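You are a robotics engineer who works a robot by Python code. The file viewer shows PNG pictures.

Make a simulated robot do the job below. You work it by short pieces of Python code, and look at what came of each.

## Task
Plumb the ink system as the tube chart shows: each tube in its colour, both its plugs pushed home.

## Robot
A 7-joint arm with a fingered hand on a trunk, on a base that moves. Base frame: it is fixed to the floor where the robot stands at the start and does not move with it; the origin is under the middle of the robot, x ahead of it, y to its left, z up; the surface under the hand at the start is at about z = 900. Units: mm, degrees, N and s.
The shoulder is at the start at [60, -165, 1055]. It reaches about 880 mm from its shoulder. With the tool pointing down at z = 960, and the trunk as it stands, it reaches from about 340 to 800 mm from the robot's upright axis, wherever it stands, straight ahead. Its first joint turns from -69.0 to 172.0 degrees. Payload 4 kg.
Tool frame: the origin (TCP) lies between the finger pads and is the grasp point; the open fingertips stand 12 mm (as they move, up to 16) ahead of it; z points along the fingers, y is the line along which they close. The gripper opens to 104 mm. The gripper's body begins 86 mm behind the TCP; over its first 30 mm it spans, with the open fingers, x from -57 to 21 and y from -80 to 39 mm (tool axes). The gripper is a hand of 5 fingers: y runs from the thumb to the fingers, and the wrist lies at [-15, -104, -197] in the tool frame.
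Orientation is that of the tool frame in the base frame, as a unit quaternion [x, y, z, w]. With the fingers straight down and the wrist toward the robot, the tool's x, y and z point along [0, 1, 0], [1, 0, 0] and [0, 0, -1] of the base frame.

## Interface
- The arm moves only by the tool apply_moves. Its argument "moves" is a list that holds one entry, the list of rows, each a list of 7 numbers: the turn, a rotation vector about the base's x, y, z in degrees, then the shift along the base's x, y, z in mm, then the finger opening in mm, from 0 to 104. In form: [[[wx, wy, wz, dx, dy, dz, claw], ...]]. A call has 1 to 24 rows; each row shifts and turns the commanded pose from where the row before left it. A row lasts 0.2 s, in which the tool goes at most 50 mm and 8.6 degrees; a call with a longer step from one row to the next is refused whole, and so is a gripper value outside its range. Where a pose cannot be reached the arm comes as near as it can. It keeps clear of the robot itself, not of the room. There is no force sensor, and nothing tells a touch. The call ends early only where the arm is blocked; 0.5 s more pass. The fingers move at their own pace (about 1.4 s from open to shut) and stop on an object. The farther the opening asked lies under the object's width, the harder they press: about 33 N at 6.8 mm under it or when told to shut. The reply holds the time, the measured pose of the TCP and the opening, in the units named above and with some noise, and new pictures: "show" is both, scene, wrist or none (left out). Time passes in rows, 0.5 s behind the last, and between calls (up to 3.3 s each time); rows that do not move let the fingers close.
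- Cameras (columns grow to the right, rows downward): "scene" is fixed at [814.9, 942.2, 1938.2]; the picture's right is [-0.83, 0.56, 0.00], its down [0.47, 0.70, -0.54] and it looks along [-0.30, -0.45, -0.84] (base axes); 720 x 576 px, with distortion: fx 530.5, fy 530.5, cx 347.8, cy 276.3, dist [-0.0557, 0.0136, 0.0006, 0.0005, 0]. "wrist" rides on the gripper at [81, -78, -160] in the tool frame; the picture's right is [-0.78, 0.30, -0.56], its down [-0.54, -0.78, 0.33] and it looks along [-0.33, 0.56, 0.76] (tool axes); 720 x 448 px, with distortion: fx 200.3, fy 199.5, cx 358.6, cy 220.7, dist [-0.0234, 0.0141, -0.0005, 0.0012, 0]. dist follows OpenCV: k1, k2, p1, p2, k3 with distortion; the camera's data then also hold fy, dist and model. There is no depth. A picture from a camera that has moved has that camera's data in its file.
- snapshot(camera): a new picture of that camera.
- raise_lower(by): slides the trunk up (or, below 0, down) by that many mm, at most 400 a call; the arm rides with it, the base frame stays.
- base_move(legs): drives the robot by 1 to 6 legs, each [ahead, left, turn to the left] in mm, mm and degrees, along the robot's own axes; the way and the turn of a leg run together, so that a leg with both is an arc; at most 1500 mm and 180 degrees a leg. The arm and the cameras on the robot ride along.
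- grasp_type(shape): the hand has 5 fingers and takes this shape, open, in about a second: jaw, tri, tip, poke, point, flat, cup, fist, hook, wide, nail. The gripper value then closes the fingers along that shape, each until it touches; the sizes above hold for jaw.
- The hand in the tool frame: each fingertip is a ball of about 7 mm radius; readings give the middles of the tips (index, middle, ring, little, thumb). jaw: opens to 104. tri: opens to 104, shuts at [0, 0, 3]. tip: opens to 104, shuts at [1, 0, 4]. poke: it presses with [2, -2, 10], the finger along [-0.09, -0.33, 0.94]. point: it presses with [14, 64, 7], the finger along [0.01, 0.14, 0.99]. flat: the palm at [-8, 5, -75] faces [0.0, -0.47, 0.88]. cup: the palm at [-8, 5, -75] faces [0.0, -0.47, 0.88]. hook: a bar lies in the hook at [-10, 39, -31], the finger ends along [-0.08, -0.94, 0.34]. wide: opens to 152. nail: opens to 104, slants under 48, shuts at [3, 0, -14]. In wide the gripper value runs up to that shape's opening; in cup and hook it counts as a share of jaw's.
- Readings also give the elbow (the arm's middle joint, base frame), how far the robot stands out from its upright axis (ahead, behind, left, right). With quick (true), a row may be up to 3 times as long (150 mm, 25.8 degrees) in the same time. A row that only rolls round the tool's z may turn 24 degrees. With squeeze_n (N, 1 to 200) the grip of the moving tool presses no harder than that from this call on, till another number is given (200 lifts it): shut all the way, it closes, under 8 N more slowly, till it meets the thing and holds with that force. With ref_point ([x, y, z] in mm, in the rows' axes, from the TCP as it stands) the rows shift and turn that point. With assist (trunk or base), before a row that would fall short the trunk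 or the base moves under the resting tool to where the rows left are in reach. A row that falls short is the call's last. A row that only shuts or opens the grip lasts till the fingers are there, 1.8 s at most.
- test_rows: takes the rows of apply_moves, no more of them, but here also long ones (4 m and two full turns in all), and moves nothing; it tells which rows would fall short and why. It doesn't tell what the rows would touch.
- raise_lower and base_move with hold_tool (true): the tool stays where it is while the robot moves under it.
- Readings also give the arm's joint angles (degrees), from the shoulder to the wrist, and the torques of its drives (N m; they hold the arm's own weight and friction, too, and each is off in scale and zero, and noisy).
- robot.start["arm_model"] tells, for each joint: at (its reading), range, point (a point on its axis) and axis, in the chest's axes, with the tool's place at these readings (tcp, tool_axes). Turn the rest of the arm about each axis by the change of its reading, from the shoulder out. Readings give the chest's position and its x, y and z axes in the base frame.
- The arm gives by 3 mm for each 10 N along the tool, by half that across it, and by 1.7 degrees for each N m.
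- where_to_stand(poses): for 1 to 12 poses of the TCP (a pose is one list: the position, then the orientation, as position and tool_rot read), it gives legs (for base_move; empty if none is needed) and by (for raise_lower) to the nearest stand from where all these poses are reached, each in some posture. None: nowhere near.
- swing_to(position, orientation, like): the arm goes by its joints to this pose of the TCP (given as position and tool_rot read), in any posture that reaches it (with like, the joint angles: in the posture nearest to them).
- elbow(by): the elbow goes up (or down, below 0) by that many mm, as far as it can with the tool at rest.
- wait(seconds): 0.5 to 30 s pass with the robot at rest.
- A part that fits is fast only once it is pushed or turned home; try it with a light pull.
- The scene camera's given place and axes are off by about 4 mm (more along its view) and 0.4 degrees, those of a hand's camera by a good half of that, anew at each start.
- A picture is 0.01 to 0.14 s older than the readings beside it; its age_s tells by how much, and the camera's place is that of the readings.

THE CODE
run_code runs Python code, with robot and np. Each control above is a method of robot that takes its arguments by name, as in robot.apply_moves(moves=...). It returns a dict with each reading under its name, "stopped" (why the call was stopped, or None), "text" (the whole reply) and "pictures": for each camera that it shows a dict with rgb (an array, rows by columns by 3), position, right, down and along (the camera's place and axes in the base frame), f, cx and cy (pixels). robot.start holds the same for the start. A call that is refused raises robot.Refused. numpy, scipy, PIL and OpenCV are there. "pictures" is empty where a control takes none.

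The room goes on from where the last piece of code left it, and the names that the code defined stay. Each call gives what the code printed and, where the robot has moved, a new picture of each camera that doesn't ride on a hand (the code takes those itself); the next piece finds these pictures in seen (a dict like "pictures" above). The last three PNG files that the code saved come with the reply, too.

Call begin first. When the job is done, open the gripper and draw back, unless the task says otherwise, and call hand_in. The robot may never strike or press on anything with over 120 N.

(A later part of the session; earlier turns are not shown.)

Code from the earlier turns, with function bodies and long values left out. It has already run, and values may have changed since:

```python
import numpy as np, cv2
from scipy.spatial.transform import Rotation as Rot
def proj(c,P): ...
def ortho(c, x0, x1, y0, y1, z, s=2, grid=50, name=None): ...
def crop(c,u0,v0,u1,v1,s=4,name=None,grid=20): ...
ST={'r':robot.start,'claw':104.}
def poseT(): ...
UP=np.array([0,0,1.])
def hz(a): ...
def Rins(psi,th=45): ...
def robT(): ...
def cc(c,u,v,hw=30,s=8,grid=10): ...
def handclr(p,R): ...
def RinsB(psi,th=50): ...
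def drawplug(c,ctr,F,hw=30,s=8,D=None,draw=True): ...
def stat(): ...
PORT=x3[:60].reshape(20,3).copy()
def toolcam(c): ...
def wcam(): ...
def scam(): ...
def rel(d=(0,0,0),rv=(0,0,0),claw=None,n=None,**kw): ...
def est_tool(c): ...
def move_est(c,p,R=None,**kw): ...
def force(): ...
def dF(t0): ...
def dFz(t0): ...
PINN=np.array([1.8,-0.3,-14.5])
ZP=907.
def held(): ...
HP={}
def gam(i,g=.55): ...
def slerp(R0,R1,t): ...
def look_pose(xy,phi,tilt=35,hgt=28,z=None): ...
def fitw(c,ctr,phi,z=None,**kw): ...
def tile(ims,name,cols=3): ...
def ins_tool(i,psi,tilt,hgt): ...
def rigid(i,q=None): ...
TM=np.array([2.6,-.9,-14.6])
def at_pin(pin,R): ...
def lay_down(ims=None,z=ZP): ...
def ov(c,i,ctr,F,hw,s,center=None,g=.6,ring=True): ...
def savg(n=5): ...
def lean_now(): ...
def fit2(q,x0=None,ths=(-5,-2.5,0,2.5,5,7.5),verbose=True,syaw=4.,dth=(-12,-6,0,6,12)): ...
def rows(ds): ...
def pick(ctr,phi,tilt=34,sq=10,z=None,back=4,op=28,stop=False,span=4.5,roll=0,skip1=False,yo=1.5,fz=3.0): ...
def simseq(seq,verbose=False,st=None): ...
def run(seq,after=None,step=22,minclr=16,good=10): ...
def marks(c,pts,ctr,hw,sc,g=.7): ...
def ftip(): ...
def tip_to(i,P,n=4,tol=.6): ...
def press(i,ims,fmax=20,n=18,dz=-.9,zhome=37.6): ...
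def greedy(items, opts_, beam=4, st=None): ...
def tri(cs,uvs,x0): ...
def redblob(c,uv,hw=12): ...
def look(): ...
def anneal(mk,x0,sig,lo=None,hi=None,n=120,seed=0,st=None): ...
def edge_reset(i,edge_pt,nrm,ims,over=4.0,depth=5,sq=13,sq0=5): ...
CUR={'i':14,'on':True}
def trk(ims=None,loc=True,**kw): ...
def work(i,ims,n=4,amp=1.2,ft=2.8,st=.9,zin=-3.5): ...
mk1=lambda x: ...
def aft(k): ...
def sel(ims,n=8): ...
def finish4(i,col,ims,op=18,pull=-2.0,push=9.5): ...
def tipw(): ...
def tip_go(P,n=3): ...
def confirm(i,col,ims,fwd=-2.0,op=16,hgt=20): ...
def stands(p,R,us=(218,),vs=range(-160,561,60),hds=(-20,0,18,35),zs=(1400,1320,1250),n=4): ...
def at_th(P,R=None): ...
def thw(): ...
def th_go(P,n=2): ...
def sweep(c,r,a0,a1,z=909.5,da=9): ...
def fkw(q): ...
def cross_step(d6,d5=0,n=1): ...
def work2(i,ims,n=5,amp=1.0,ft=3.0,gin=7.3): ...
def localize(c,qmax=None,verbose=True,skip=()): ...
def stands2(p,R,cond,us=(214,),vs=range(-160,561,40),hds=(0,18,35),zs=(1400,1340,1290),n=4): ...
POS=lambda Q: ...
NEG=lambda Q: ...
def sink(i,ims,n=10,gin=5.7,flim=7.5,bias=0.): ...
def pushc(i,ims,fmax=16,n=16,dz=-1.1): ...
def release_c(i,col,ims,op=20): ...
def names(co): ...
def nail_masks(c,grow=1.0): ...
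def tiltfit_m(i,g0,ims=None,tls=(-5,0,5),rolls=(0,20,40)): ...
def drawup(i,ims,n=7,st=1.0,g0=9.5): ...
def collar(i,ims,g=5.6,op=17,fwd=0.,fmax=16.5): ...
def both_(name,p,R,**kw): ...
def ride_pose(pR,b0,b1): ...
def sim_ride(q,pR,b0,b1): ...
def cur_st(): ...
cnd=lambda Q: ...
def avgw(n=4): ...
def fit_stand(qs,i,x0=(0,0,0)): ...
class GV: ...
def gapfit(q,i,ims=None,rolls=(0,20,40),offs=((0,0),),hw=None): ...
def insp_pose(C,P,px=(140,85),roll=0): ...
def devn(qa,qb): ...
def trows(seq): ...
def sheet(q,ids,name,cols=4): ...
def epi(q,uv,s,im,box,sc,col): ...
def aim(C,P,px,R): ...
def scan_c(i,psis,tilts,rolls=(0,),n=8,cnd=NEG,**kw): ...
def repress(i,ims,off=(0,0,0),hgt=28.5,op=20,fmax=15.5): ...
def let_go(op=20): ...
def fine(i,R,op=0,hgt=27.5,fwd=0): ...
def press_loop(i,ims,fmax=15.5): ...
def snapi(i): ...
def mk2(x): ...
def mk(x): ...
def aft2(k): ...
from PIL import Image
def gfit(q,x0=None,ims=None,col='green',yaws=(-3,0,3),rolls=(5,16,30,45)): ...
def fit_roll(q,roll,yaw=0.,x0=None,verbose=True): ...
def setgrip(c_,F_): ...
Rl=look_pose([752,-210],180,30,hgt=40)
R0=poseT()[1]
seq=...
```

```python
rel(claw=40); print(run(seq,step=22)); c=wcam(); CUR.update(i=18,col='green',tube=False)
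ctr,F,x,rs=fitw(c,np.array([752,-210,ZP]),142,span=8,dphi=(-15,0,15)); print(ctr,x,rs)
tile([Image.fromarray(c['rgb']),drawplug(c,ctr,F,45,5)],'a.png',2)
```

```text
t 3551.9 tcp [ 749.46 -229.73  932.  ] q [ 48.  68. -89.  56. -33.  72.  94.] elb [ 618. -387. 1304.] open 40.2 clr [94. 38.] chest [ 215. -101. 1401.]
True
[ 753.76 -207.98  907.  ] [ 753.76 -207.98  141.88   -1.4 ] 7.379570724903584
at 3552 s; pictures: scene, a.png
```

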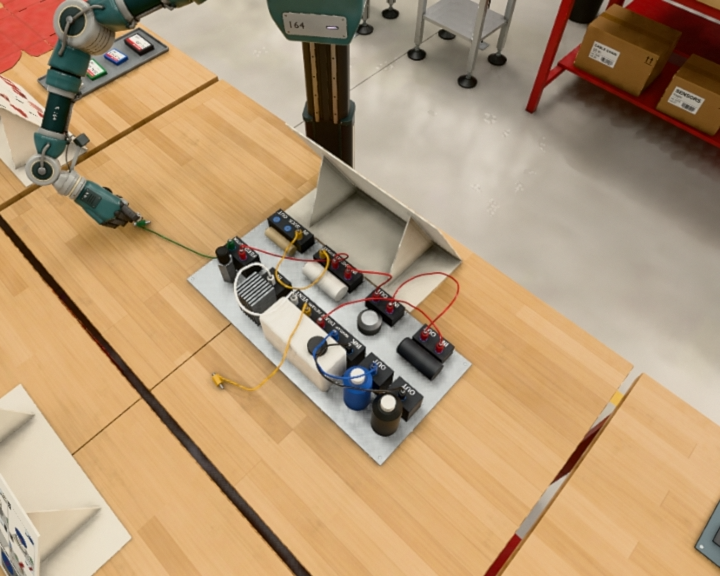

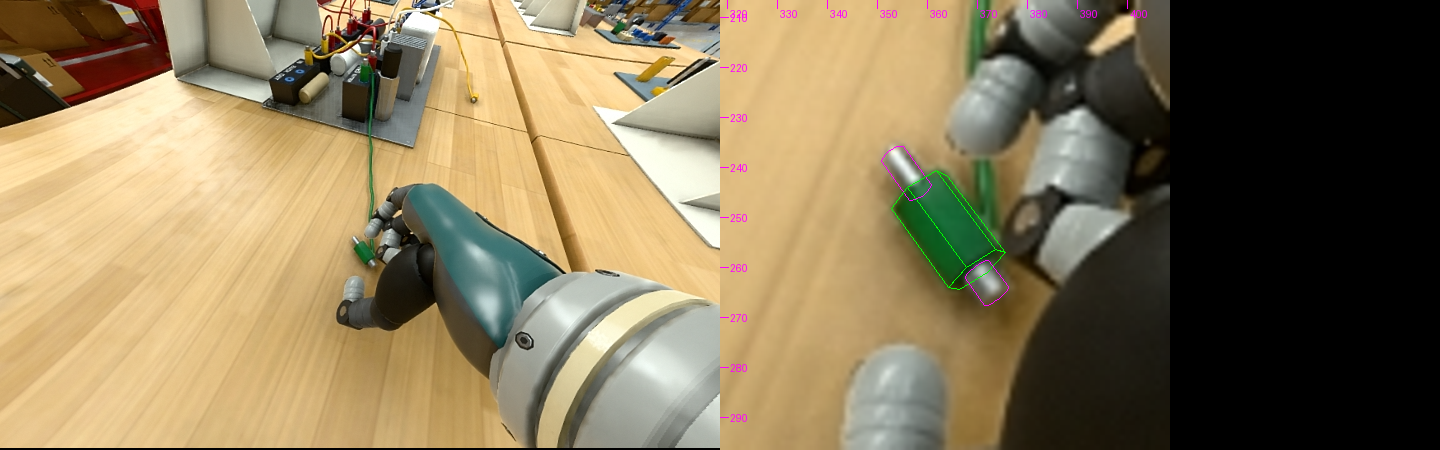

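```python
p,R=est_tool(wcam()); 
for k,f in enumerate(ST['r']['fingertips']): print(k,f,(p+R@np.array(f)).round(1))
def fw(k=0):
    p,R=est_tool(wcam()); return p+R@np.array(ST['r']['fingertips'][k])
def f_go(P,k=0,n=2):
    for j in range(n):
        e=np.array(P,float)-fw(k)
        if np.linalg.norm(e)<1: break
        rel(e)
    return fw(k)
# tube track on the table
c=wcam()
def pix2plane(c,uv,z):
    from scipy.optimize import fsolve
    return fsolve(lambda xy:proj(c,np.r_[xy,z])-uv,[750,-200])
for uv in [(371.5,248),(370.5,240),(369.5,215),(369.5,190)]: print(pix2plane(c,np.array(uv),903).round(1))
```

```text
0 [0.8, 27.4, -13.8] [ 755.6 -201.5  944.4]
1 [-8.7, -4.2, -45.8] [ 780.2 -232.8  967.4]
2 [-24.9, -7.3, -56.3] [ 799.5 -235.8  968.4]
3 [-36.4, -7.6, -61.7] [ 812.1 -236.   967.2]
4 [1.0, -28.1, -15.1] [ 756.5 -257.   945.9]
[ 760.  -197.8]
[ 756.1 -188.3]
[ 745.2 -154.2]
[ 733.6 -113.3]
at 3552 s; pictures: none, as the robot has not moved
```

```python
c0=np.array([761,-213.5,0.]); pts=[(34,122),(30,135),(27,148)]+[(26,a) for a in range(160,236,12)]
P=[c0+r*hz(a)+[0,0,909.8] for r,a in pts]
f_go(P[0]+[0,0,18],0,1); f_go(P[0]+[0,0,8],0,2); t0=force()[0]; print('down',f_go(P[0],0,2).round(1),round(dFz(t0),1))
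ims=[cc(wcam(),360,245,45,5)]
D=np.diff(P,axis=0); rows(list(D[:4])); ims.append(cc(wcam(),360,245,45,5)); print(fw().round(1),dF(t0).round(1))
rows(list(D[4:])); ims.append(cc(wcam(),360,245,45,5)); print(fw().round(1),dF(t0).round(1))
rel(-D[-1]*.8); rel([0,0,32]); c=wcam(); ims.append(cc(c,370,240,60,4)); tile(ims,'a.png',4)
```

```text
down [ 743.  -184.3  911.1] 5.8
[ 736.8 -205.5  912. ] [0.5 4.2 8.9]
[ 743.9 -231.9  913.8] [-1.6  4.4  9.2]
at 3560 s; pictures: scene, a.png
```

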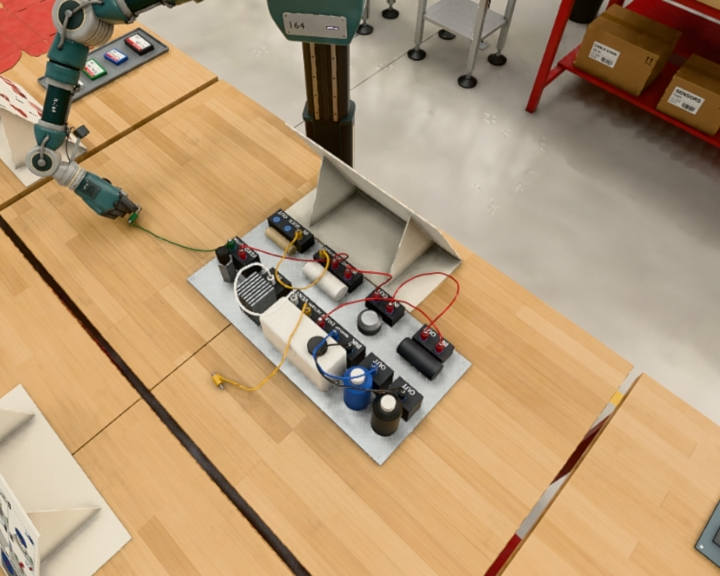

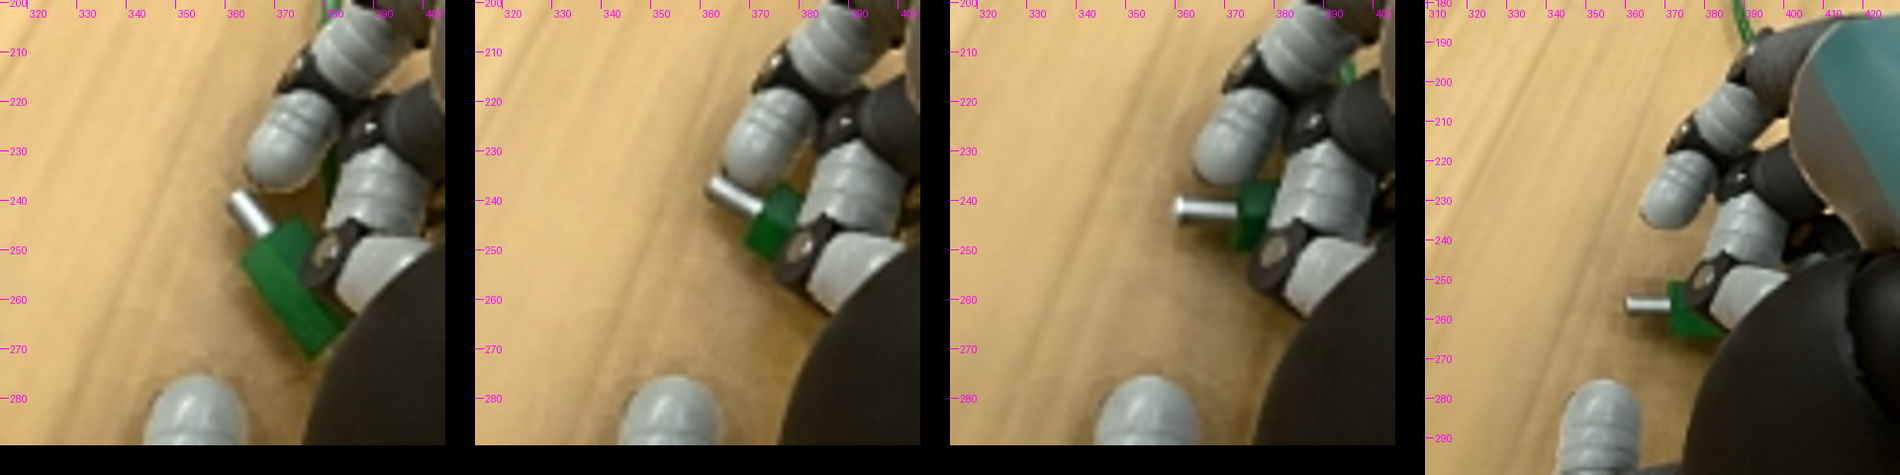

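```python
c=wcam(); a=pix2plane(c,np.array([360.5,256.]),907); b=pix2plane(c,np.array([371.5,256.3]),907); ph=np.degrees(np.arctan2(*(a-b)[::-1])); print(a,b,ph)
g=b-11*hz(ph)[:2]; ph=ph%360
seq=[look_pose(g,ph,32,hgt=32)]; print(simseq(seq,True)[0]); print(run(seq))
c=wcam(); ctr,F,x,rs=fitw(c,np.r_[g,ZP],ph,span=6,dphi=(-15,0,15)); print(ctr,x,rs)
s=savg(3)
tile([drawplug(c,ctr,F,45,7),ortho(s,650,850,-330,30,905,s=2.5)],'a.png',2)
```

```text
[ 735.98 -246.25] [ 747.05 -242.59] -161.6907818824555
   [ 766. -252.  939.] q[ 52.  55. -94.  34. -40.  91.  80.] clr 85 fing 32 marg 24 j6 79 err 0.0 score 23.3
23.772058210905715
t 3562.1 tcp [ 761.58 -252.54  924.4 ] q [ 52.  56. -94.  35. -40.  91.  80.] elb [ 643. -330. 1276.] open 41.0 clr [86. 32.] chest [ 216. -102. 1400.]
True
[ 758.63 -239.45  907.  ] [ 758.63 -239.45  198.03    0.84] 6.976130450684435
at 3562 s; pictures: scene, a.png
```

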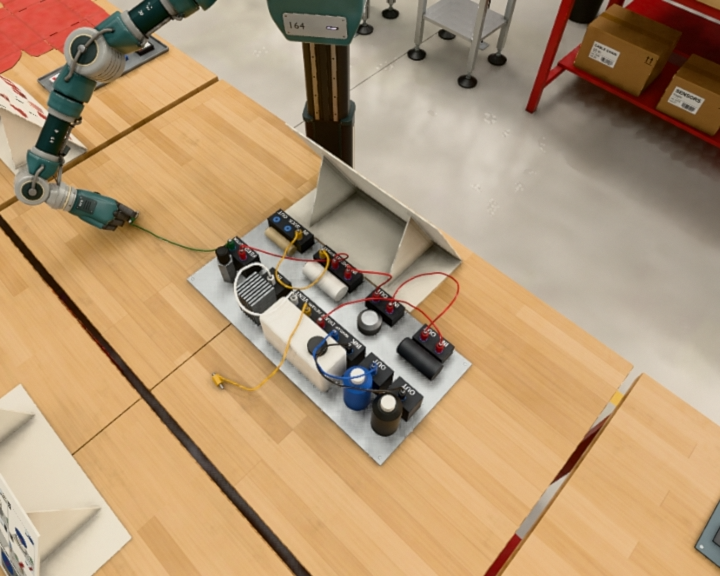

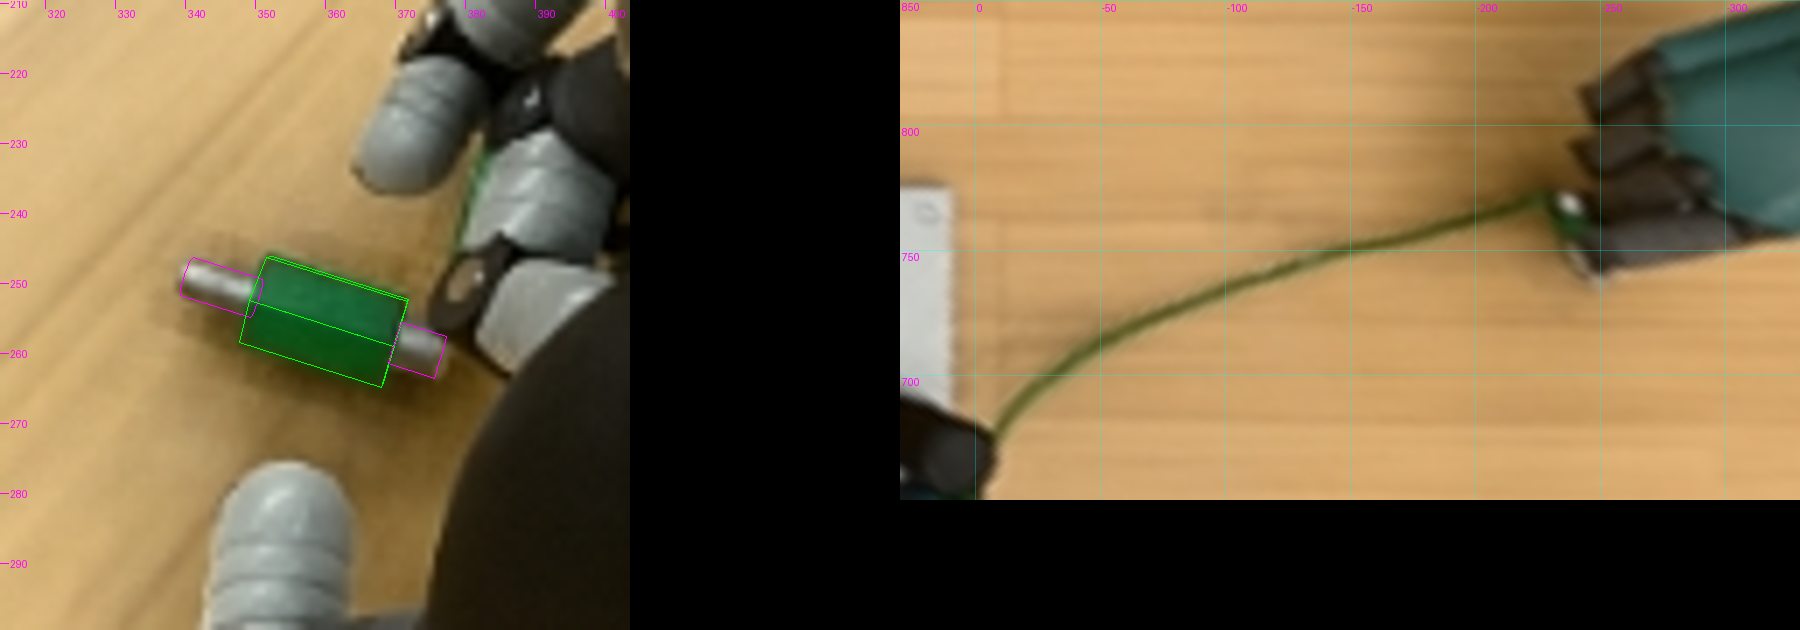

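```python
HP0=dict(HP); 
for psi in (80,88,95):
    R=RinsB(psi,60); p=PORT[18]+27*UP-R@TM; a,b=handclr(p,R); print('psi',psi,'hand',a.min().round(1),b.min().round(1))
    o=stands2(p,R,POS,us=(20,60,100,150,214),vs=range(-160,60,40),hds=(18,35),zs=(1400,1340),n=4)
Rp=Rins(198,34)
o=stands2(np.array([758,-240,907.])-Rp@PINN,Rp,POS,us=(100,150,214),vs=range(-160,0,30),hds=(0,18,35),zs=(1400,1340,1290),n=40)
```

```text
psi 80 hand 17.0 24.1
   s 54 (60, -120, 35, 1400) [ 46.  49. -81.  78. -31.  47.   1.] clr 105
   s 54 (60, -160, 35, 1400) [ 45.  43. -76.  74. -38.  48.   6.] clr 105
   s 54 (20, -120, 35, 1340) [ 55.  51. -83.  78. -30.  52.   6.] clr 105
   s 54 (60, -80, 35, 1400) [ 41.  54. -76.  81. -32.  50.  -1.] clr 105
psi 88 hand 17.0 30.8
   s 48 (100, -160, 35, 1400) [ 47.  42. -80.  77. -38.  51.   4.] clr 93
   s 48 (100, -120, 35, 1400) [ 43.  48. -78.  81. -38.  52.   3.] clr 93
   s 48 (100, -80, 35, 1400) [ 45.  53. -83.  84. -32.  52.  -3.] clr 93
   s 48 (60, -160, 35, 1340) [ 55.  45. -81.  77. -35.  55.   9.] clr 93
psi 95 hand 17.0 34.2
   s 43 (150, -160, 35, 1400) [ 45.  41. -80.  82. -43.  52.   6.] clr 83
   s 43 (100, -160, 35, 1340) [ 57.  45. -87.  81. -35.  56.   7.] clr 83
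   s 43 (150, -120, 35, 1400) [ 48.  48. -87.  86. -36.  50.   0.] clr 83
   s 43 (100, -120, 35, 1340) [ 55.  51. -85.  85. -35.  57.   6.] clr 83
   s 33 (214, -160, 35, 1340) [  64.   57. -109.   48.  -32.   84.   90.] clr 101
   s 32 (214, -160, 35, 1290) [  75.   62. -116.   58.  -31.   83.   94.] clr 101
   s 31 (214, -130, 35, 1340) [  65.   58. -113.   47.  -29.   85.   86.] clr 101
   s 30 (214, -130, 35, 1290) [  71.   65. -111.   57.  -34.   86.   92.] clr 101
   s 30 (214, -100, 35, 1340) [  65.   59. -116.   45.  -27.   87.   82.] clr 101
   s 29 (214, -100, 35, 1290) [  73.   66. -116.   55.  -32.   87.   88.] clr 101
   s 28 (214, -160, 35, 1400) [  58.   45. -120.   29.  -18.   86.   79.] clr 101
   s 27 (214, -70, 35, 1340) [  65.   60. -119.   41.  -25.   89.   78.] clr 101
   s 27 (214, -70, 35, 1290) [  74.   67. -120.   52.  -30.   89.   84.] clr 101
   s 27 (214, -160, 18, 1290) [  76.   36. -116.   43.  -32.   90.   94.] clr 101
   s 26 (214, -130, 18, 1290) [  77.   38. -121.   43.  -29.   90.   91.] clr 101
   s 25 (214, -130, 35, 1400) [  57.   46. -123.   26.  -15.   89.   76.] clr 101
   s 25 (214, -160, 18, 1340) [  70.   28. -123.   29.  -24.   91.   86.] clr 101
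   s 25 (214, -40, 35, 1290) [  74.   68. -124.   49.  -28.   91.   80.] clr 101
   s 25 (214, -40, 35, 1340) [  63.   60. -121.   37.  -23.   92.   74.] clr 101
   s 23 (214, -100, 18, 1290) [  76.   40. -119.   41.  -32.   93.   89.] clr 101
   s 23 (214, -130, 18, 1340) [  69.   31. -121.   28.  -27.   93.   84.] clr 101
   s 22 (214, -10, 35, 1290) [  73.   68. -126.   45.  -27.   94.   76.] clr 101
   s 22 (214, -70, 18, 1290) [  76.   42. -123.   39.  -29.   94.   85.] clr 101
   s 21 (214, -100, 18, 1340) [  69.   32. -124.   25.  -24.   95.   81.] clr 101
   s 21 (214, -10, 35, 1340) [  60.   60. -121.   31.  -22.   95.   70.] clr 101
   s 20 (214, -100, 35, 1400) [  55.   46. -124.   21.  -13.   92.   72.] clr 101
   s 19 (214, -40, 18, 1290) [  76.   42. -126.   35.  -27.   97.   81.] clr 101
   s 18 (214, -70, 18, 1340) [  67.   33. -127.   21.  -22.   98.   77.] clr 101
   s 16 (214, -10, 18, 1290) [  75.   42. -128.   30.  -26.  100.   76.] clr 101
   s 16 (150, -160, 35, 1290) [  70.   44. -126.   21.  -16.  100.   83.] clr 101
   s 13 (150, -130, 35, 1290) [  69.   44. -135.   17.   -8.  103.   78.] clr 101
at 3562 s; pictures: none, as the robot has not moved
```

```python
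Rp=Rins(198,34); Ri=RinsB(88,58)
pre=[('b',214,-150,35,1350),at_pin([760,-238,907],Rp)]
carry=[at_pin([750,-220,935],Rp),at_pin([715,-160,975],slerp(Rp,Ri,.35)),('b',115,-150,35,1350),at_pin([650,-70,1020],slerp(Rp,Ri,.7)),at_pin([590,30,1035],RinsB(88,50)),at_pin([535,90,1005],Ri),at_pin([528,94,962],Ri)]
print(simseq(pre+carry,True)[0]); print(Rot.from_matrix(Ri@Rp.T).as_rotvec(degrees=True))
for it in carry:
    if not isinstance(it[0],str): a,b=handclr(*it); print(a.min().round(),b.min().round(), (it[1]@np.array([.87,0,.5])).round(2))
```

```text
('b', 214, -150, 35, 1350) q[ 59.  61. -94.  50. -42.  87.  92.] clr 84 fing 0 marg 23 j6 87 err 0.3 score 23.1
   [ 760. -238.  907.] q[ 56.  56. -94.  44. -40.  87.  90.] clr 51 fing -0 marg 28 j6 87 err 0.0 score 23.1
   [ 750. -220.  935.] q[ 59.  60. -94.  55. -42.  84.  97.] clr 79 fing 28 marg 31 j6 84 err 0.1 score 23.3
   [ 715. -160.  975.] q[ 58.  71. -88.  82. -41.  70.  73.] clr 90 fing 35 marg 34 j6 70 err 0.0 score 23.4
   ('b', 115, -150, 35, 1350) q[ 63.  57. -86.  50. -41.  86.  65.] clr 135 fing 0 marg 29 j6 70 err 0.0 score 23.4
   [ 650.  -70. 1020.] q[ 58.  65. -79.  80. -38.  70.  42.] clr 144 fing 72 marg 32 j6 70 err 0.0 score 23.4
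   [ 590.   30. 1035.] q[ 58.  58. -77.  90. -45.  61.  27.] clr 126 fing 59 marg 48 j6 61 err 0.0 score 23.6
   [ 535.   90. 1005.] q[ 51.  51. -76.  93. -45.  50.  21.] clr 48 fing 47 marg 51 j6 50 err 0.0 score 23.1
   [528.  94. 962.] q[ 47.  48. -77.  88. -45.  49.  16.] clr 32 fing 10 marg 56 j6 49 err 0.0 score 15.7
16.12516154673618
[ 77.29 -58.24  53.61]
28.0 384.0 [-0.95 -0.31  0.07]
65.0 318.0 [-0.74 -0.51 -0.44]
106.0 209.0 [-0.35 -0.37 -0.86]
59.0 126.0 [-0.01 -0.18 -0.99]
47.0 48.0 [-0.   -0.04 -1.  ]
10.0 32.0 [-0.   -0.04 -1.  ]
at 3562 s; pictures: none, as the robot has not moved
```

```python
rel([0,0,15]); print(run(pre[:1])); move_est(wcam(),*look_pose([758.6,-239.5],198,34))
ok=pick(np.array([758.6,-239.5,ZP]),198,tilt=34,roll=0,yo=0,fz=4.5,back=3,sq=11); print(ok)
```

```text
t 3566.2 tcp [ 762.08 -252.13  940.9 ] q [ 61.  64. -94.  54. -43.  87.  94.] elb [ 644. -403. 1270.] open 41.0 clr [100.  47.] chest [ 215. -150. 1353.]
True
fit1 [ 758.77 -239.57  199.29    1.74] 8.0
fit2 [ 758.68 -239.13  198.34    1.87] 7.2
touch [ 0.6  0.1 -0.1  0.9  2.2  2.2  4.9] pin [ 760.62 -238.82  907.47]
fit3 [ 758.26 -237.24  197.59   -7.67] 9.9 in tool [  3.19   1.82 -13.78]
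(9.8, [2.1, 11.1, -14.1], [2.9, -13.1, -15.6])
(9.0, [4.1, 11.6, -12.8], [3.8, -14.1, -15.7])
  fit2 [(81, -5.0, 48), (77, -2.5, 44), (72, 0.0, 47), (67, 2.5, 52), (61, 5.0, 58), (56, 7.5, 60)]
  grip: along 1.5 shallow -2.3 theta 76.0 yaw -1.9 off flats 26
     tip [ 26.53  -1.98 -10.81]
True
at 3578 s; pictures: scene, pk.png
```

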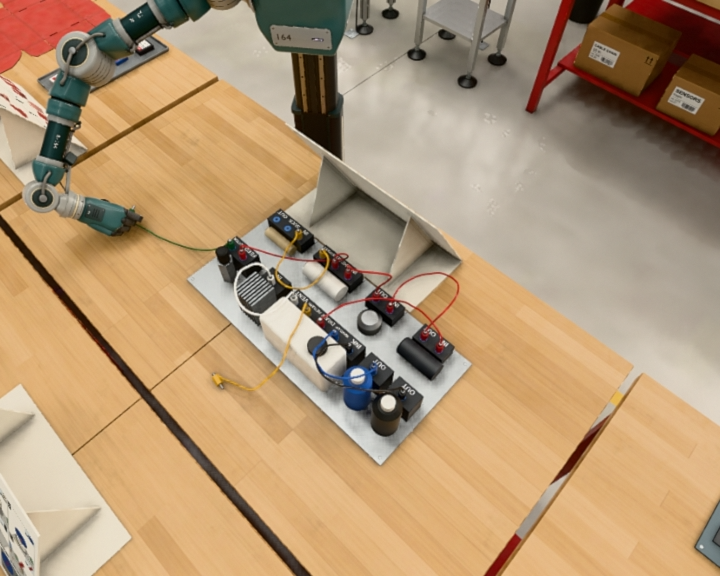

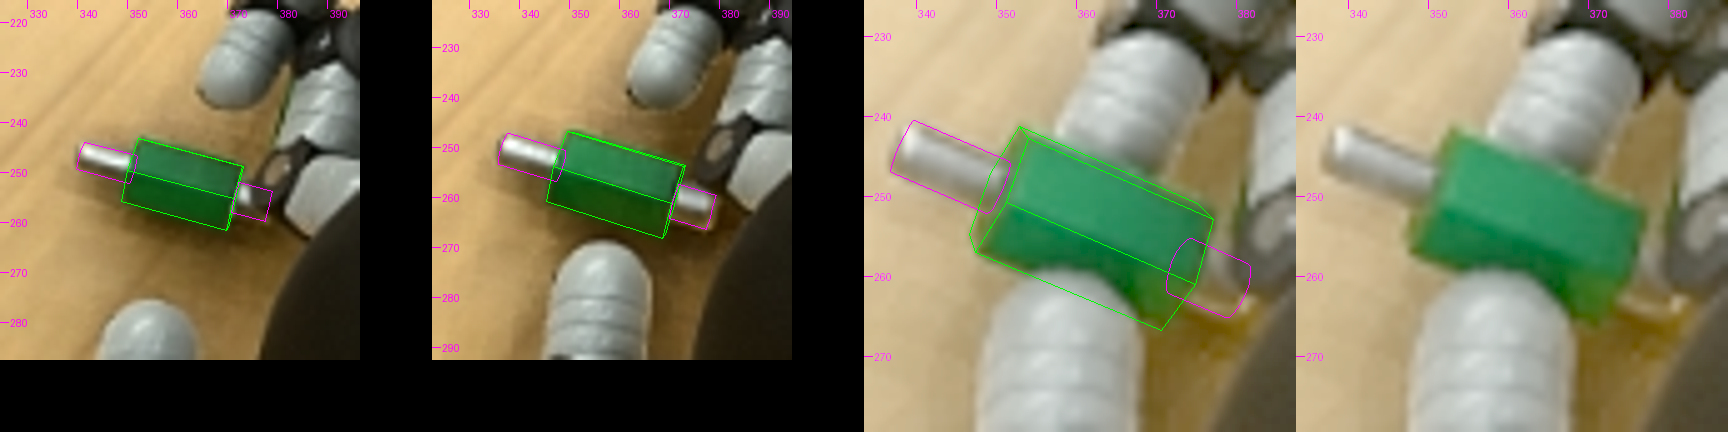

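```python
seq=[at_pin([735,-200,928],Rins(208,24)),at_pin([690,-150,928],Rins(222,16))]
print(simseq(seq+[at_pin([690,-150,907],Rins(222,34))],True)[0])
```

```text
[ 735. -200.  928.] q[ 60.  62. -94.  66. -48.  77.  92.] clr 72 fing 16 marg 33 j6 77 err 0.0 score 23.3
   [ 690. -150.  928.] q[ 62.  62. -95.  81. -57.  69.  91.] clr 86 fing 20 marg 42 j6 69 err 0.0 score 23.5
   [ 690. -150.  907.] q[ 61.  49. -98.  61. -52.  85.  94.] clr 51 fing -0 marg 30 j6 75 err 0.0 score 23.1
23.56022265570701
at 3578 s; pictures: none, as the robot has not moved
```

```python
print(run(seq,step=20)); ims=[]; trk(ims)
if held():
    ctr,ph=lay_down(ims); print(ctr,ph)
s=savg(2); ims.append(ortho(s,600,820,-280,60,905,s=1.5)); tile(ims,'a.png',3)
```

```text
t 3581.0 tcp [ 690.68 -150.08  912.2 ] q [ 60.  63. -93.  82. -58.  69.  92.] elb [ 648. -401. 1270.] open 9.0 clr [89. 20.] chest [ 216. -149. 1354.]
True
  fit2 [(79, -5.0, 54), (75, -2.5, 51), (71, 0.0, 53), (66, 2.5, 57), (61, 5.0, 60), (56, 7.5, 65)]
  grip: along 1.4 shallow -3.2 theta 74.0 yaw -1.6 off flats 25
     tip [ 26.55  -1.87 -10.85]
down at [ 689.6 -149.   907.7] 1.7
[ 680.2  -158.53 -148.22    0.48] 6.501730276901408
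[ 680.2  -158.53  907.  ] -148.22078576082617
at 3590 s; pictures: scene, a.png
```

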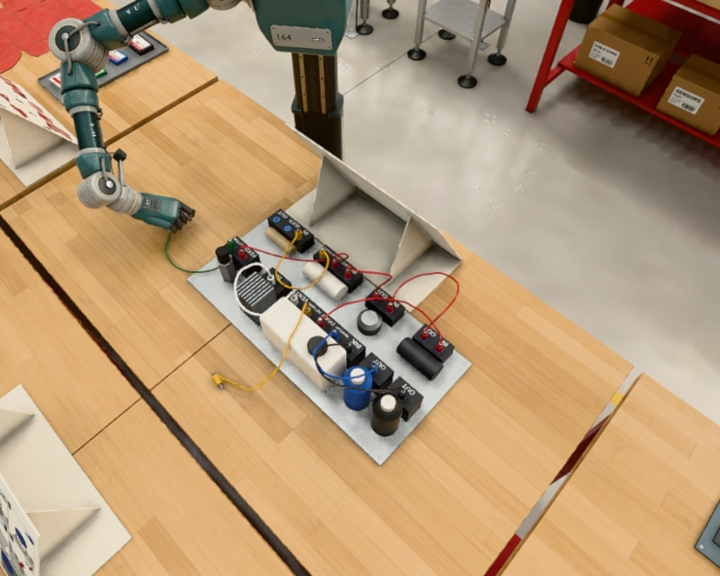

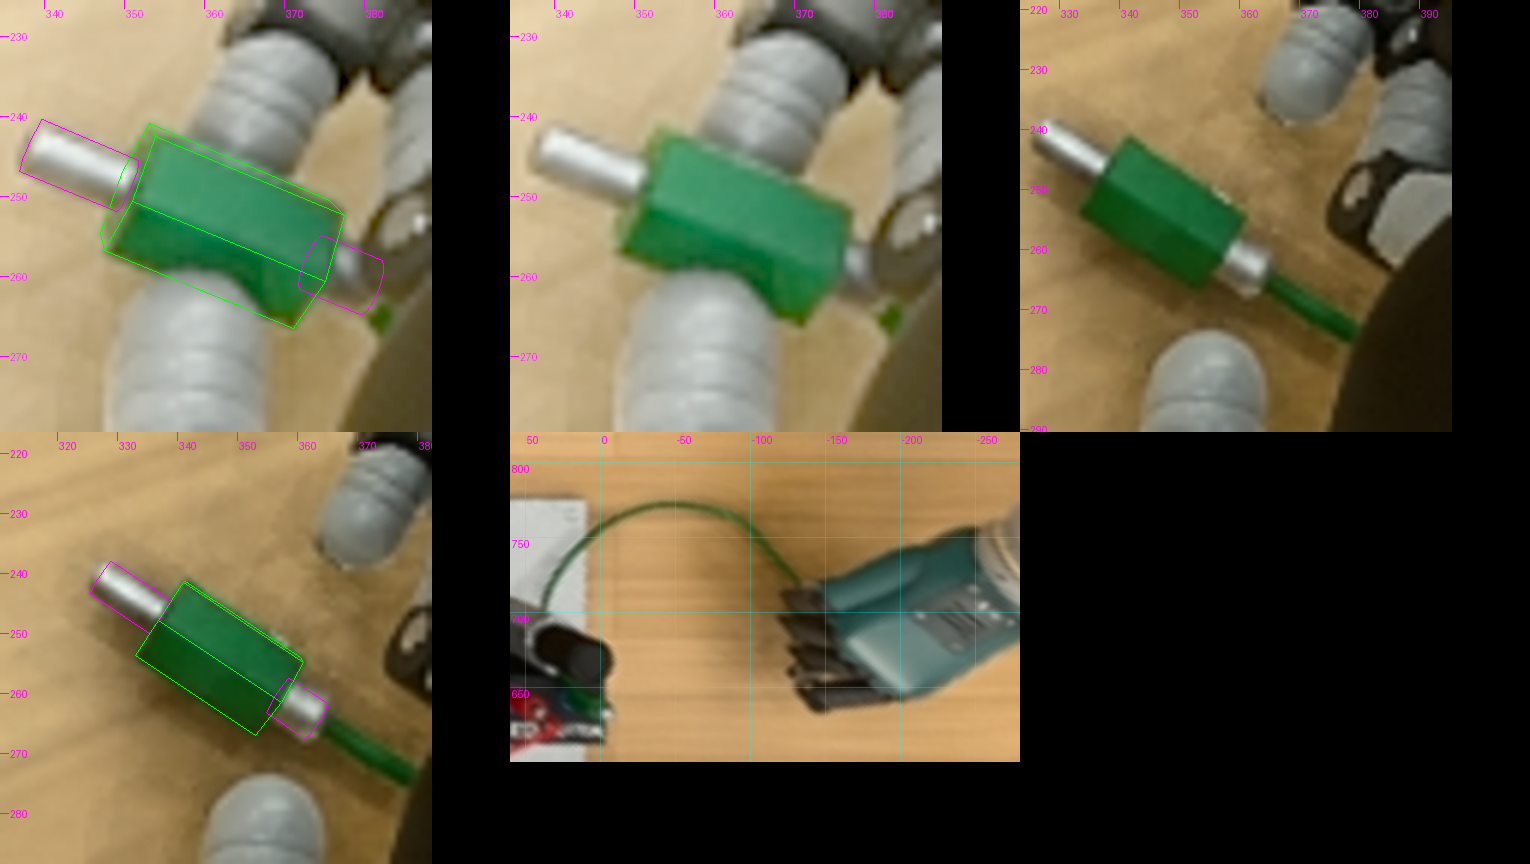

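```python
Rp=Rins(212,34); Ri=RinsB(88,58)
def mk(x):
    return [at_pin([683,-157,945],Rp),('b',x[0],x[1],35,x[2]),at_pin([683,-157,907],Rp),at_pin([675,-150,935],Rp),at_pin([655,-110,975],slerp(Rp,Ri,.35)),at_pin([620,-45,1010],slerp(Rp,Ri,.7)),at_pin([575,40,1020],RinsB(88,50)),at_pin([535,90,1000],Ri),at_pin([528,94,962],Ri)]
for b in [(130,-150,1350),(150,-160,1340),(170,-160,1340),(150,-160,1310),(190,-160,1350)]:
    print(b); simseq(mk(b),True)
```

```text
(130, -150, 1350)
   [ 683. -157.  945.] q[ 61.  58. -94.  72. -50.  81. 103.] clr 85 fing 21 marg 34 j6 74 err 0.0 score 23.4
   ('b', 130, -150, 35, 1350) q[ 64.  47. -94.  44. -49.  94.  93.] clr 89 fing 0 marg 21 j6 81 err 0.0 score 23.3
   [ 683. -157.  907.] q[ 60.  41. -94.  34. -49.  95.  87.] clr 51 fing -0 marg 20 j6 95 err 0.1 score 22.9
   [ 675. -150.  935.] q[ 63.  46. -94.  45. -49.  92.  94.] clr 79 fing 28 marg 23 j6 92 err 0.2 score 23.1
   [ 655. -110.  975.] q[ 62.  60. -86.  73. -49.  77.  73.] clr 90 fing 35 marg 26 j6 77 err 0.0 score 23.3
   [ 620.  -45. 1010.] q[ 56.  64. -78.  89. -45.  64.  46.] clr 144 fing 71 marg 40 j6 64 err 0.0 score 23.5
   [ 575.   40. 1020.] q[ 54.  57. -75.  95. -48.  57.  29.] clr 112 fing 52 marg 49 j6 57 err 0.0 score 23.6
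   [ 535.   90. 1000.] q[ 48.  51. -74.  95. -48.  48.  23.] clr 47 fing 44 marg 49 j6 48 err 0.0 score 22.5
   [528.  94. 962.] q[ 45.  48. -75.  91. -48.  47.  18.] clr 32 fing 10 marg 53 j6 47 err 0.0 score 15.7
(150, -160, 1340)
   [ 683. -157.  945.] q[ 61.  58. -94.  72. -50.  81. 103.] clr 85 fing 21 marg 34 j6 74 err 0.0 score 23.4
   ('b', 150, -160, 35, 1340) q[ 64.  50. -93.  54. -49.  91.  98.] clr 89 fing 0 marg 24 j6 81 err 0.0 score 23.3
   [ 683. -157.  907.] q[ 61.  46. -94.  46. -49.  90.  94.] clr 51 fing -0 marg 25 j6 90 err 0.0 score 23.0
   [ 675. -150.  935.] q[ 63.  50. -94.  55. -49.  89.  99.] clr 79 fing 28 marg 26 j6 89 err 0.0 score 23.3
   [ 655. -110.  975.] q[ 62.  61. -86.  79. -49.  74.  77.] clr 90 fing 35 marg 29 j6 74 err 0.0 score 23.4
   [ 620.  -45. 1010.] q[ 57.  65. -78.  94. -46.  61.  49.] clr 144 fing 71 marg 43 j6 61 err 0.0 score 23.5
   [ 575.   40. 1020.] q[ 55.  57. -76.  99. -50.  54.  33.] clr 112 fing 52 marg 45 j6 54 err 0.0 score 23.5
   [ 535.   90. 1000.] q[ 49.  51. -75.  99. -50.  45.  27.] clr 47 fing 44 marg 45 j6 45 err 0.0 score 22.5
   [528.  94. 962.] q[ 45.  48. -76.  95. -50.  44.  22.] clr 32 fing 10 marg 49 j6 44 err 0.0 score 15.6
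(170, -160, 1340)
   [ 683. -157.  945.] q[ 61.  58. -94.  72. -50.  81. 103.] clr 85 fing 21 marg 34 j6 74 err 0.0 score 23.4
   ('b', 170, -160, 35, 1340) q[ 64.  54. -94.  61. -49.  87. 101.] clr 89 fing 0 marg 28 j6 81 err 0.0 score 23.4
   [ 683. -157.  907.] q[ 60.  49. -94.  54. -49.  86.  97.] clr 51 fing -0 marg 29 j6 86 err 0.0 score 23.1
   [ 675. -150.  935.] q[ 63.  53. -94.  62. -49.  85. 101.] clr 79 fing 28 marg 30 j6 85 err 0.0 score 23.4
   [ 655. -110.  975.] q[ 62.  63. -86.  85. -50.  72.  79.] clr 90 fing 35 marg 32 j6 72 err 0.0 score 23.4
   [ 620.  -45. 1010.] q[ 56.  67. -79.  99. -47.  59.  51.] clr 144 fing 71 marg 45 j6 59 err 0.0 score 23.6
   [ 575.   40. 1020.] q[ 54.  58. -77. 103. -52.  51.  35.] clr 112 fing 52 marg 41 j6 51 err 0.0 score 23.5
   [ 535.   90. 1000.] q[ 49.  51. -76. 103. -52.  42.  29.] clr 47 fing 44 marg 41 j6 42 err 0.0 score 22.5
   [528.  94. 962.] q[ 45.  48. -77.  98. -52.  41.  24.] clr 32 fing 10 marg 46 j6 41 err 0.0 score 15.6
(150, -160, 1310)
   [ 683. -157.  945.] q[ 61.  58. -94.  72. -50.  81. 103.] clr 85 fing 21 marg 34 j6 74 err 0.0 score 23.4
   ('b', 150, -160, 35, 1310) q[ 67.  53. -93.  59. -49.  92. 102.] clr 89 fing 0 marg 23 j6 81 err 0.0 score 23.3
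   [ 683. -157.  907.] q[ 63.  50. -93.  53. -49.  90.  97.] clr 51 fing -0 marg 25 j6 90 err 0.0 score 23.0
   [ 675. -150.  935.] q[ 66.  53. -93.  60. -49.  90. 102.] clr 79 fing 28 marg 25 j6 90 err 0.0 score 23.3
   [ 655. -110.  975.] q[ 65.  63. -85.  83. -49.  76.  80.] clr 90 fing 35 marg 28 j6 76 err 0.0 score 23.4
   [ 620.  -45. 1010.] q[ 60.  67. -78.  97. -46.  63.  53.] clr 144 fing 71 marg 41 j6 63 err 0.0 score 23.5
   [ 575.   40. 1020.] q[ 58.  59. -76. 102. -50.  55.  37.] clr 112 fing 52 marg 42 j6 55 err 0.0 score 23.5
   [ 535.   90. 1000.] q[ 52.  52. -75. 103. -51.  45.  31.] clr 47 fing 44 marg 41 j6 45 err 0.0 score 22.5
   [528.  94. 962.] q[ 49.  50. -76.  99. -51.  44.  27.] clr 32 fing 10 marg 45 j6 44 err 0.0 score 15.6
(190, -160, 1350)
   [ 683. -157.  945.] q[ 61.  58. -94.  72. -50.  81. 103.] clr 85 fing 21 marg 34 j6 74 err 0.0 score 23.4
   ('b', 190, -160, 35, 1350) q[ 62.  55. -94.  66. -49.  84. 102.] clr 89 fing 0 marg 31 j6 81 err 0.0 score 23.4
   [ 683. -157.  907.] q[ 59.  51. -94.  60. -49.  83.  98.] clr 51 fing -0 marg 32 j6 83 err 0.0 score 23.1
   [ 675. -150.  935.] q[ 61.  54. -94.  67. -50.  82. 103.] clr 79 fing 28 marg 33 j6 82 err 0.0 score 23.4
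   [ 655. -110.  975.] q[ 60.  64. -87.  88. -51.  68.  80.] clr 90 fing 35 marg 36 j6 68 err 0.0 score 23.5
   [ 620.  -45. 1010.] q[ 54.  67. -80. 102. -48.  55.  51.] clr 144 fing 71 marg 42 j6 55 err 0.0 score 23.5
   [ 575.   40. 1020.] q[ 53.  58. -78. 106. -54.  48.  36.] clr 112 fing 52 marg 38 j6 48 err 0.0 score 23.5
   [ 535.   90. 1000.] q[ 47.  51. -78. 105. -55.  39.  30.] clr 47 fing 44 marg 38 j6 39 err 0.0 score 22.4
   [528.  94. 962.] q[ 43.  48. -78. 100. -54.  38.  25.] clr 32 fing 10 marg 44 j6 38 err 0.0 score 15.6
at 3590 s; pictures: none, as the robot has not moved
```

```python
seq=mk((160,-160,1340)); rel(claw=40); print(run(seq[:2])); move_est(wcam(),*look_pose([680.2,-158.5],212,34))
ok=pick(np.array([680.2,-158.5,ZP]),212,tilt=34,roll=0,yo=0,fz=4.0,back=4.5,sq=11); print(ok)
```

```text
t 3593.2 tcp [ 679.04 -159.82  932.  ] q [ 63.  53. -93.  59. -50.  87. 100.] elb [ 617. -356. 1251.] open 41.0 clr [90. 38.] chest [ 169. -156. 1353.]
True
fit1 [ 680.61 -157.01  210.76    1.87] 8.8
fit2 [ 681.76 -156.57  211.49    0.27] 7.4
touch [-0.7 -1.2 -0.1  1.   2.7  4.2] pin [ 686.26 -154.92  907.04]
fit3 [ 684.41 -158.65  211.14    0.51] 8.3 in tool [  4.78  -2.43 -12.82]
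(9.2, [4.1, 10.4, -14.1], [3.0, -13.5, -15.2])
(7.8, [4.0, 9.6, -12.6], [3.7, -14.9, -13.9])
  fit2 [(68, -5.0, 52), (64, -2.5, 49), (61, 0.0, 51), (56, 2.5, 54), (51, 5.0, 61), (47, 7.5, 69)]
  grip: along 3.0 shallow 0.3 theta 63.4 yaw -1.6 off flats 15
     tip [25.43 -3.25 -2.77]
True
at 3604 s; pictures: scene, pk.png
```

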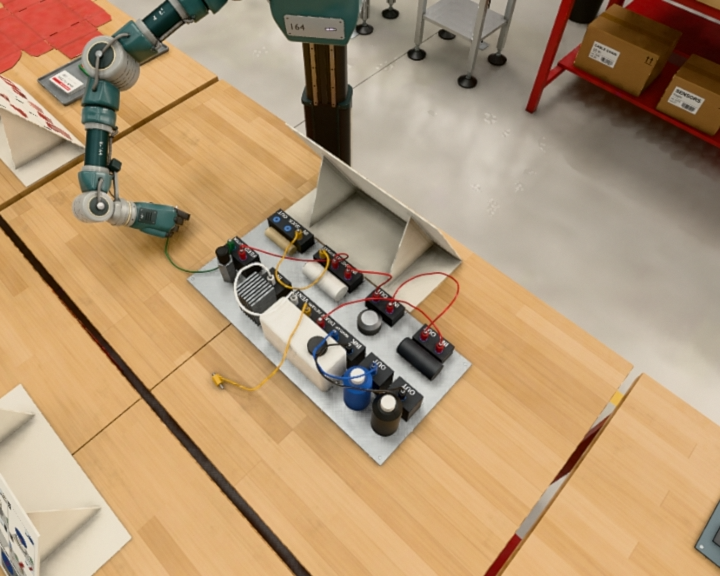

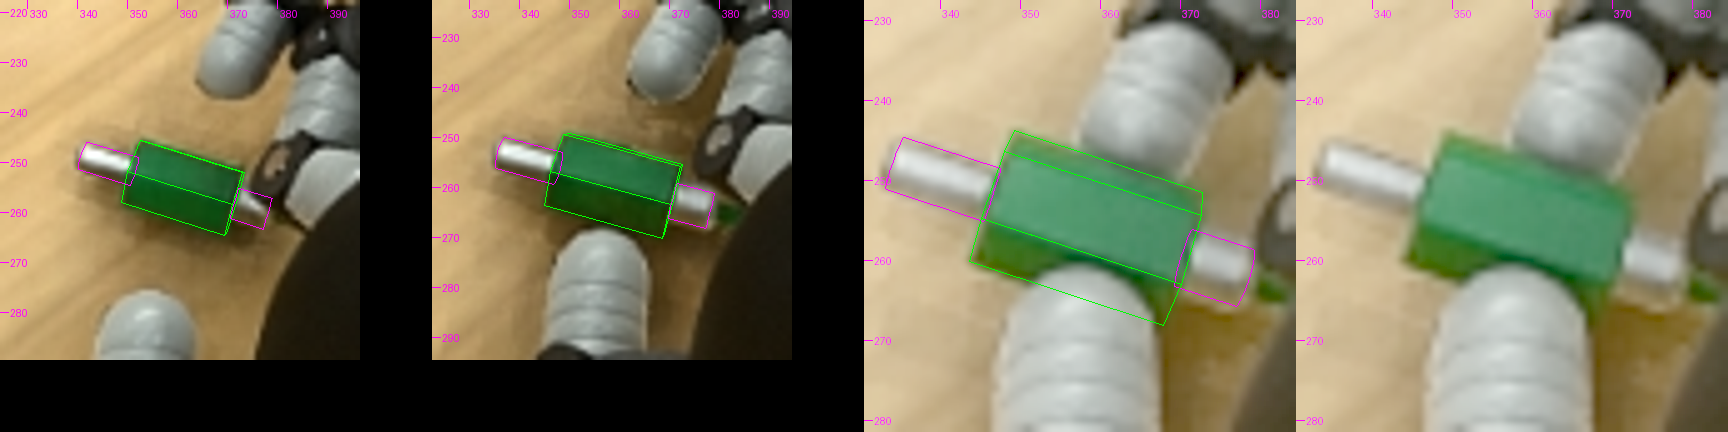

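```python
ims=[]; sc=[]
def aft(k):
    c=wcam(); ims.append(gam(cc(c,358,255,45,4),.7)); return held()
print(run(seq[3:7],aft,step=22)); CUR['tube']=True; q=trk(ims); s=scam(); ims.append(crop(s,150,170,330,310,3)); tile(ims,'a.png',4); Image.fromarray(q['rgb']).save('b.png')
```

```text
t 3611.2 tcp [ 574.55   52.41 1010.2 ] q [ 52.  58. -75. 102. -52.  52.  34.] elb [ 593. -392. 1238.] open 8.0 clr [112.  54.] chest [ 166. -157. 1354.]
True
  fit2 [(67, -5.0, 82), (62, -2.5, 86), (58, 0.0, 93), (52, 2.5, 95), (47, 5.0, 101), (43, 7.5, 109)]
  grip: along 3.1 shallow 0.0 theta 65.1 yaw -3.8 off flats 14
     tip [25.88 -4.2  -3.61]
at 3611 s; pictures: scene, a.png, b.png
```

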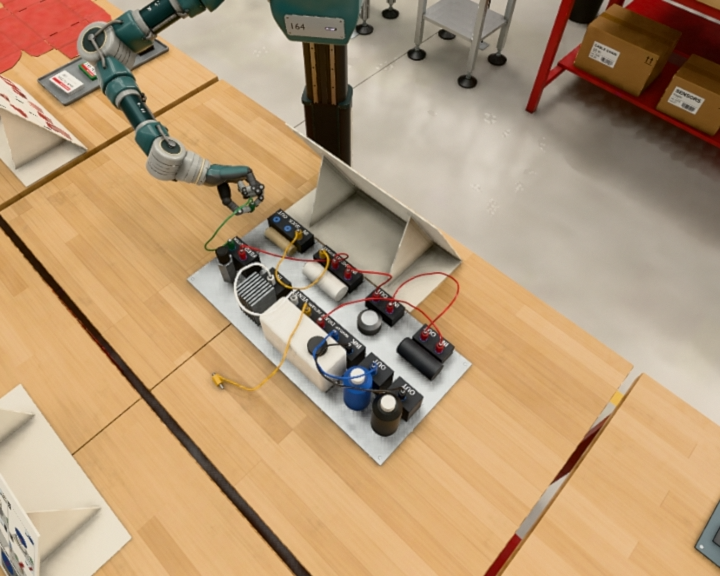

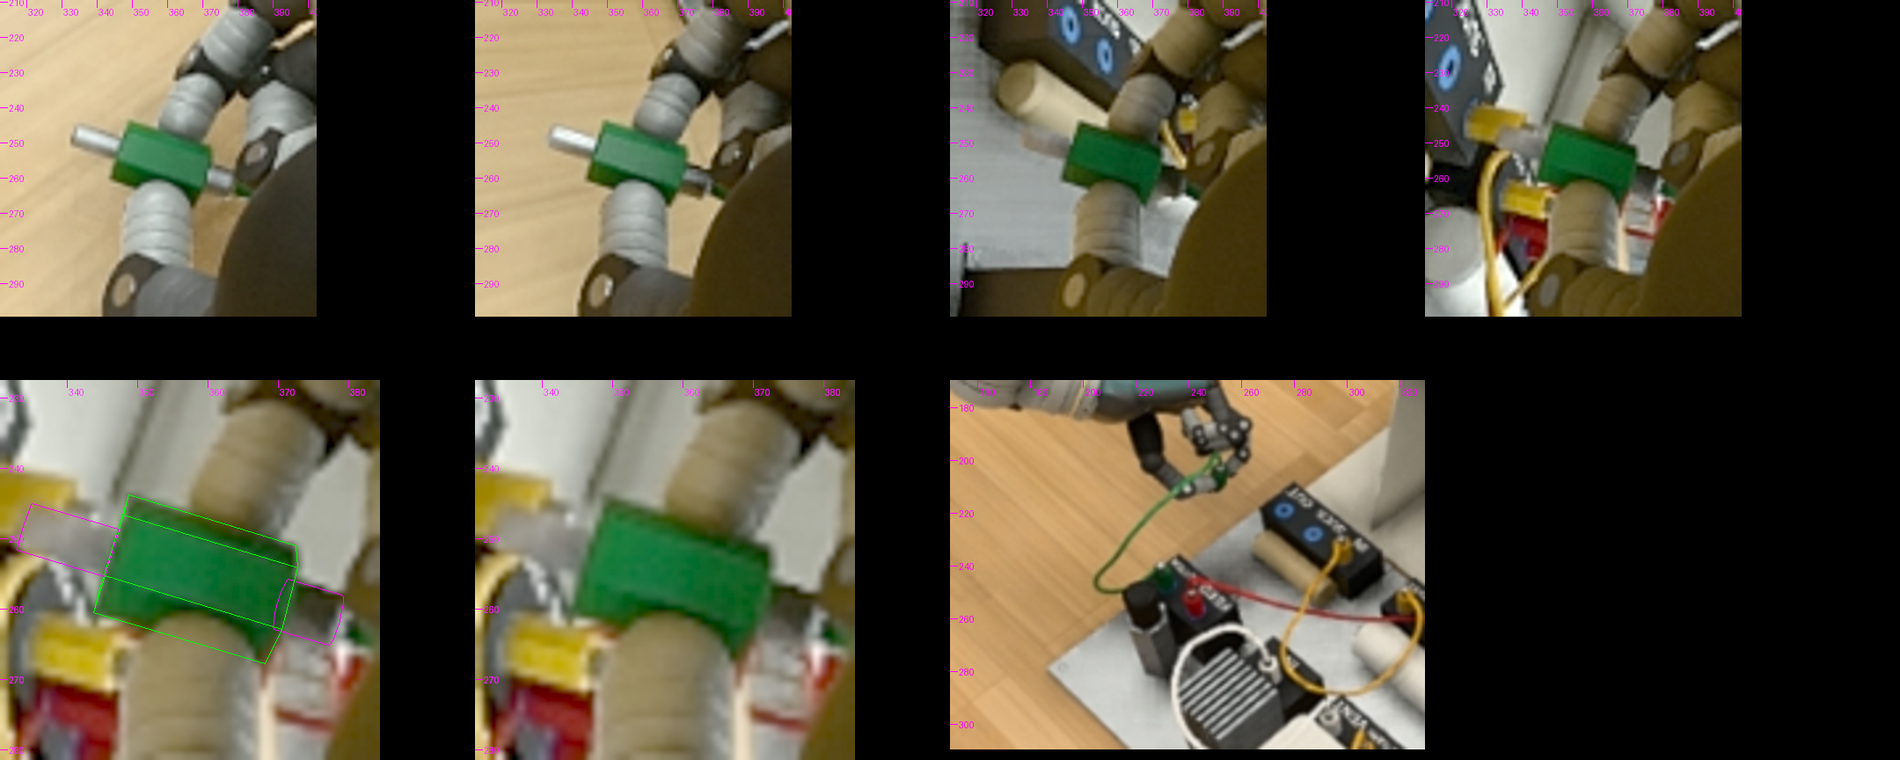

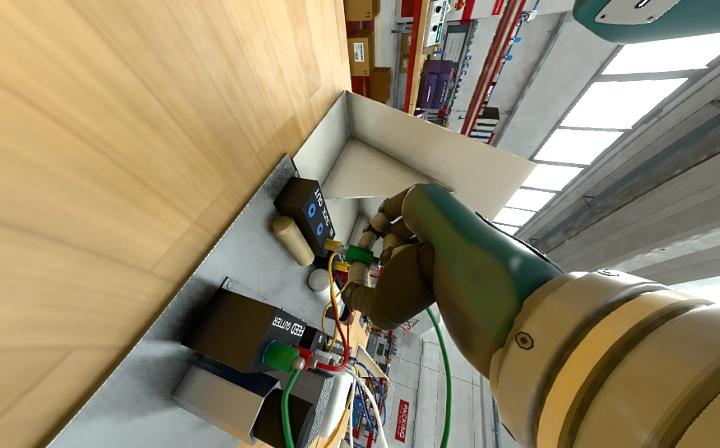

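```python
p,R=ins_tool(18,88,60,35); move_est(q,p,R); ims=[]; q=trk(ims); print(rigid(18,q),lean_now())
p,R=ins_tool(18,88,60,12); a,b=handclr(p,R); print(a.min(),b.min()); move_est(HP['ql'],p,R); qa=avgw(3); o=fit2(qa); print(rigid(18,qa),lean_now()); stat()
ims+=[gam(drawplug(toolcam(qa),HP['c'],HP['F'],27,8),.55),ov(HP['ql'],18,HP['p']+HP['R']@HP['c'],HP['R']@HP['F'],36,7,center=PORT[18]+[0,0,20])]
tile(ims,'a.png',4)
```

```text
fit2 [(68, -5.0, 52), (64, -2.5, 51), (60, 0.0, 57), (55, 2.5, 67), (50, 5.0, 79), (44, 7.5, 91)]
  grip: along 3.0 shallow -0.0 theta 65.1 yaw -2.9 off flats 14
     tip [25.83 -3.82 -3.7 ]
[ 0.36  0.37 35.83] 4.916817189521453
27.6034926100034 29.275167290933865
  fit2 [(70, -5.0, 71), (67, -2.5, 67), (63, 0.0, 70), (59, 2.5, 77), (53, 5.0, 81), (47, 7.5, 88)]
  grip: along 3.2 shallow -0.5 theta 66.3 yaw -1.8 off flats 14
     tip [26.44 -3.32 -4.56]
[-1.14 -1.44 11.8 ] 6.523932065815542
t 3615.2 tcp [524.45 110.82 972.1 ] q [ 42.  48. -74.  99. -53.  41.  23.] elb [ 582. -357. 1181.] open 8.4 clr [29. 28.] chest [ 166. -156. 1354.]
at 3616 s; pictures: scene, a.png
```

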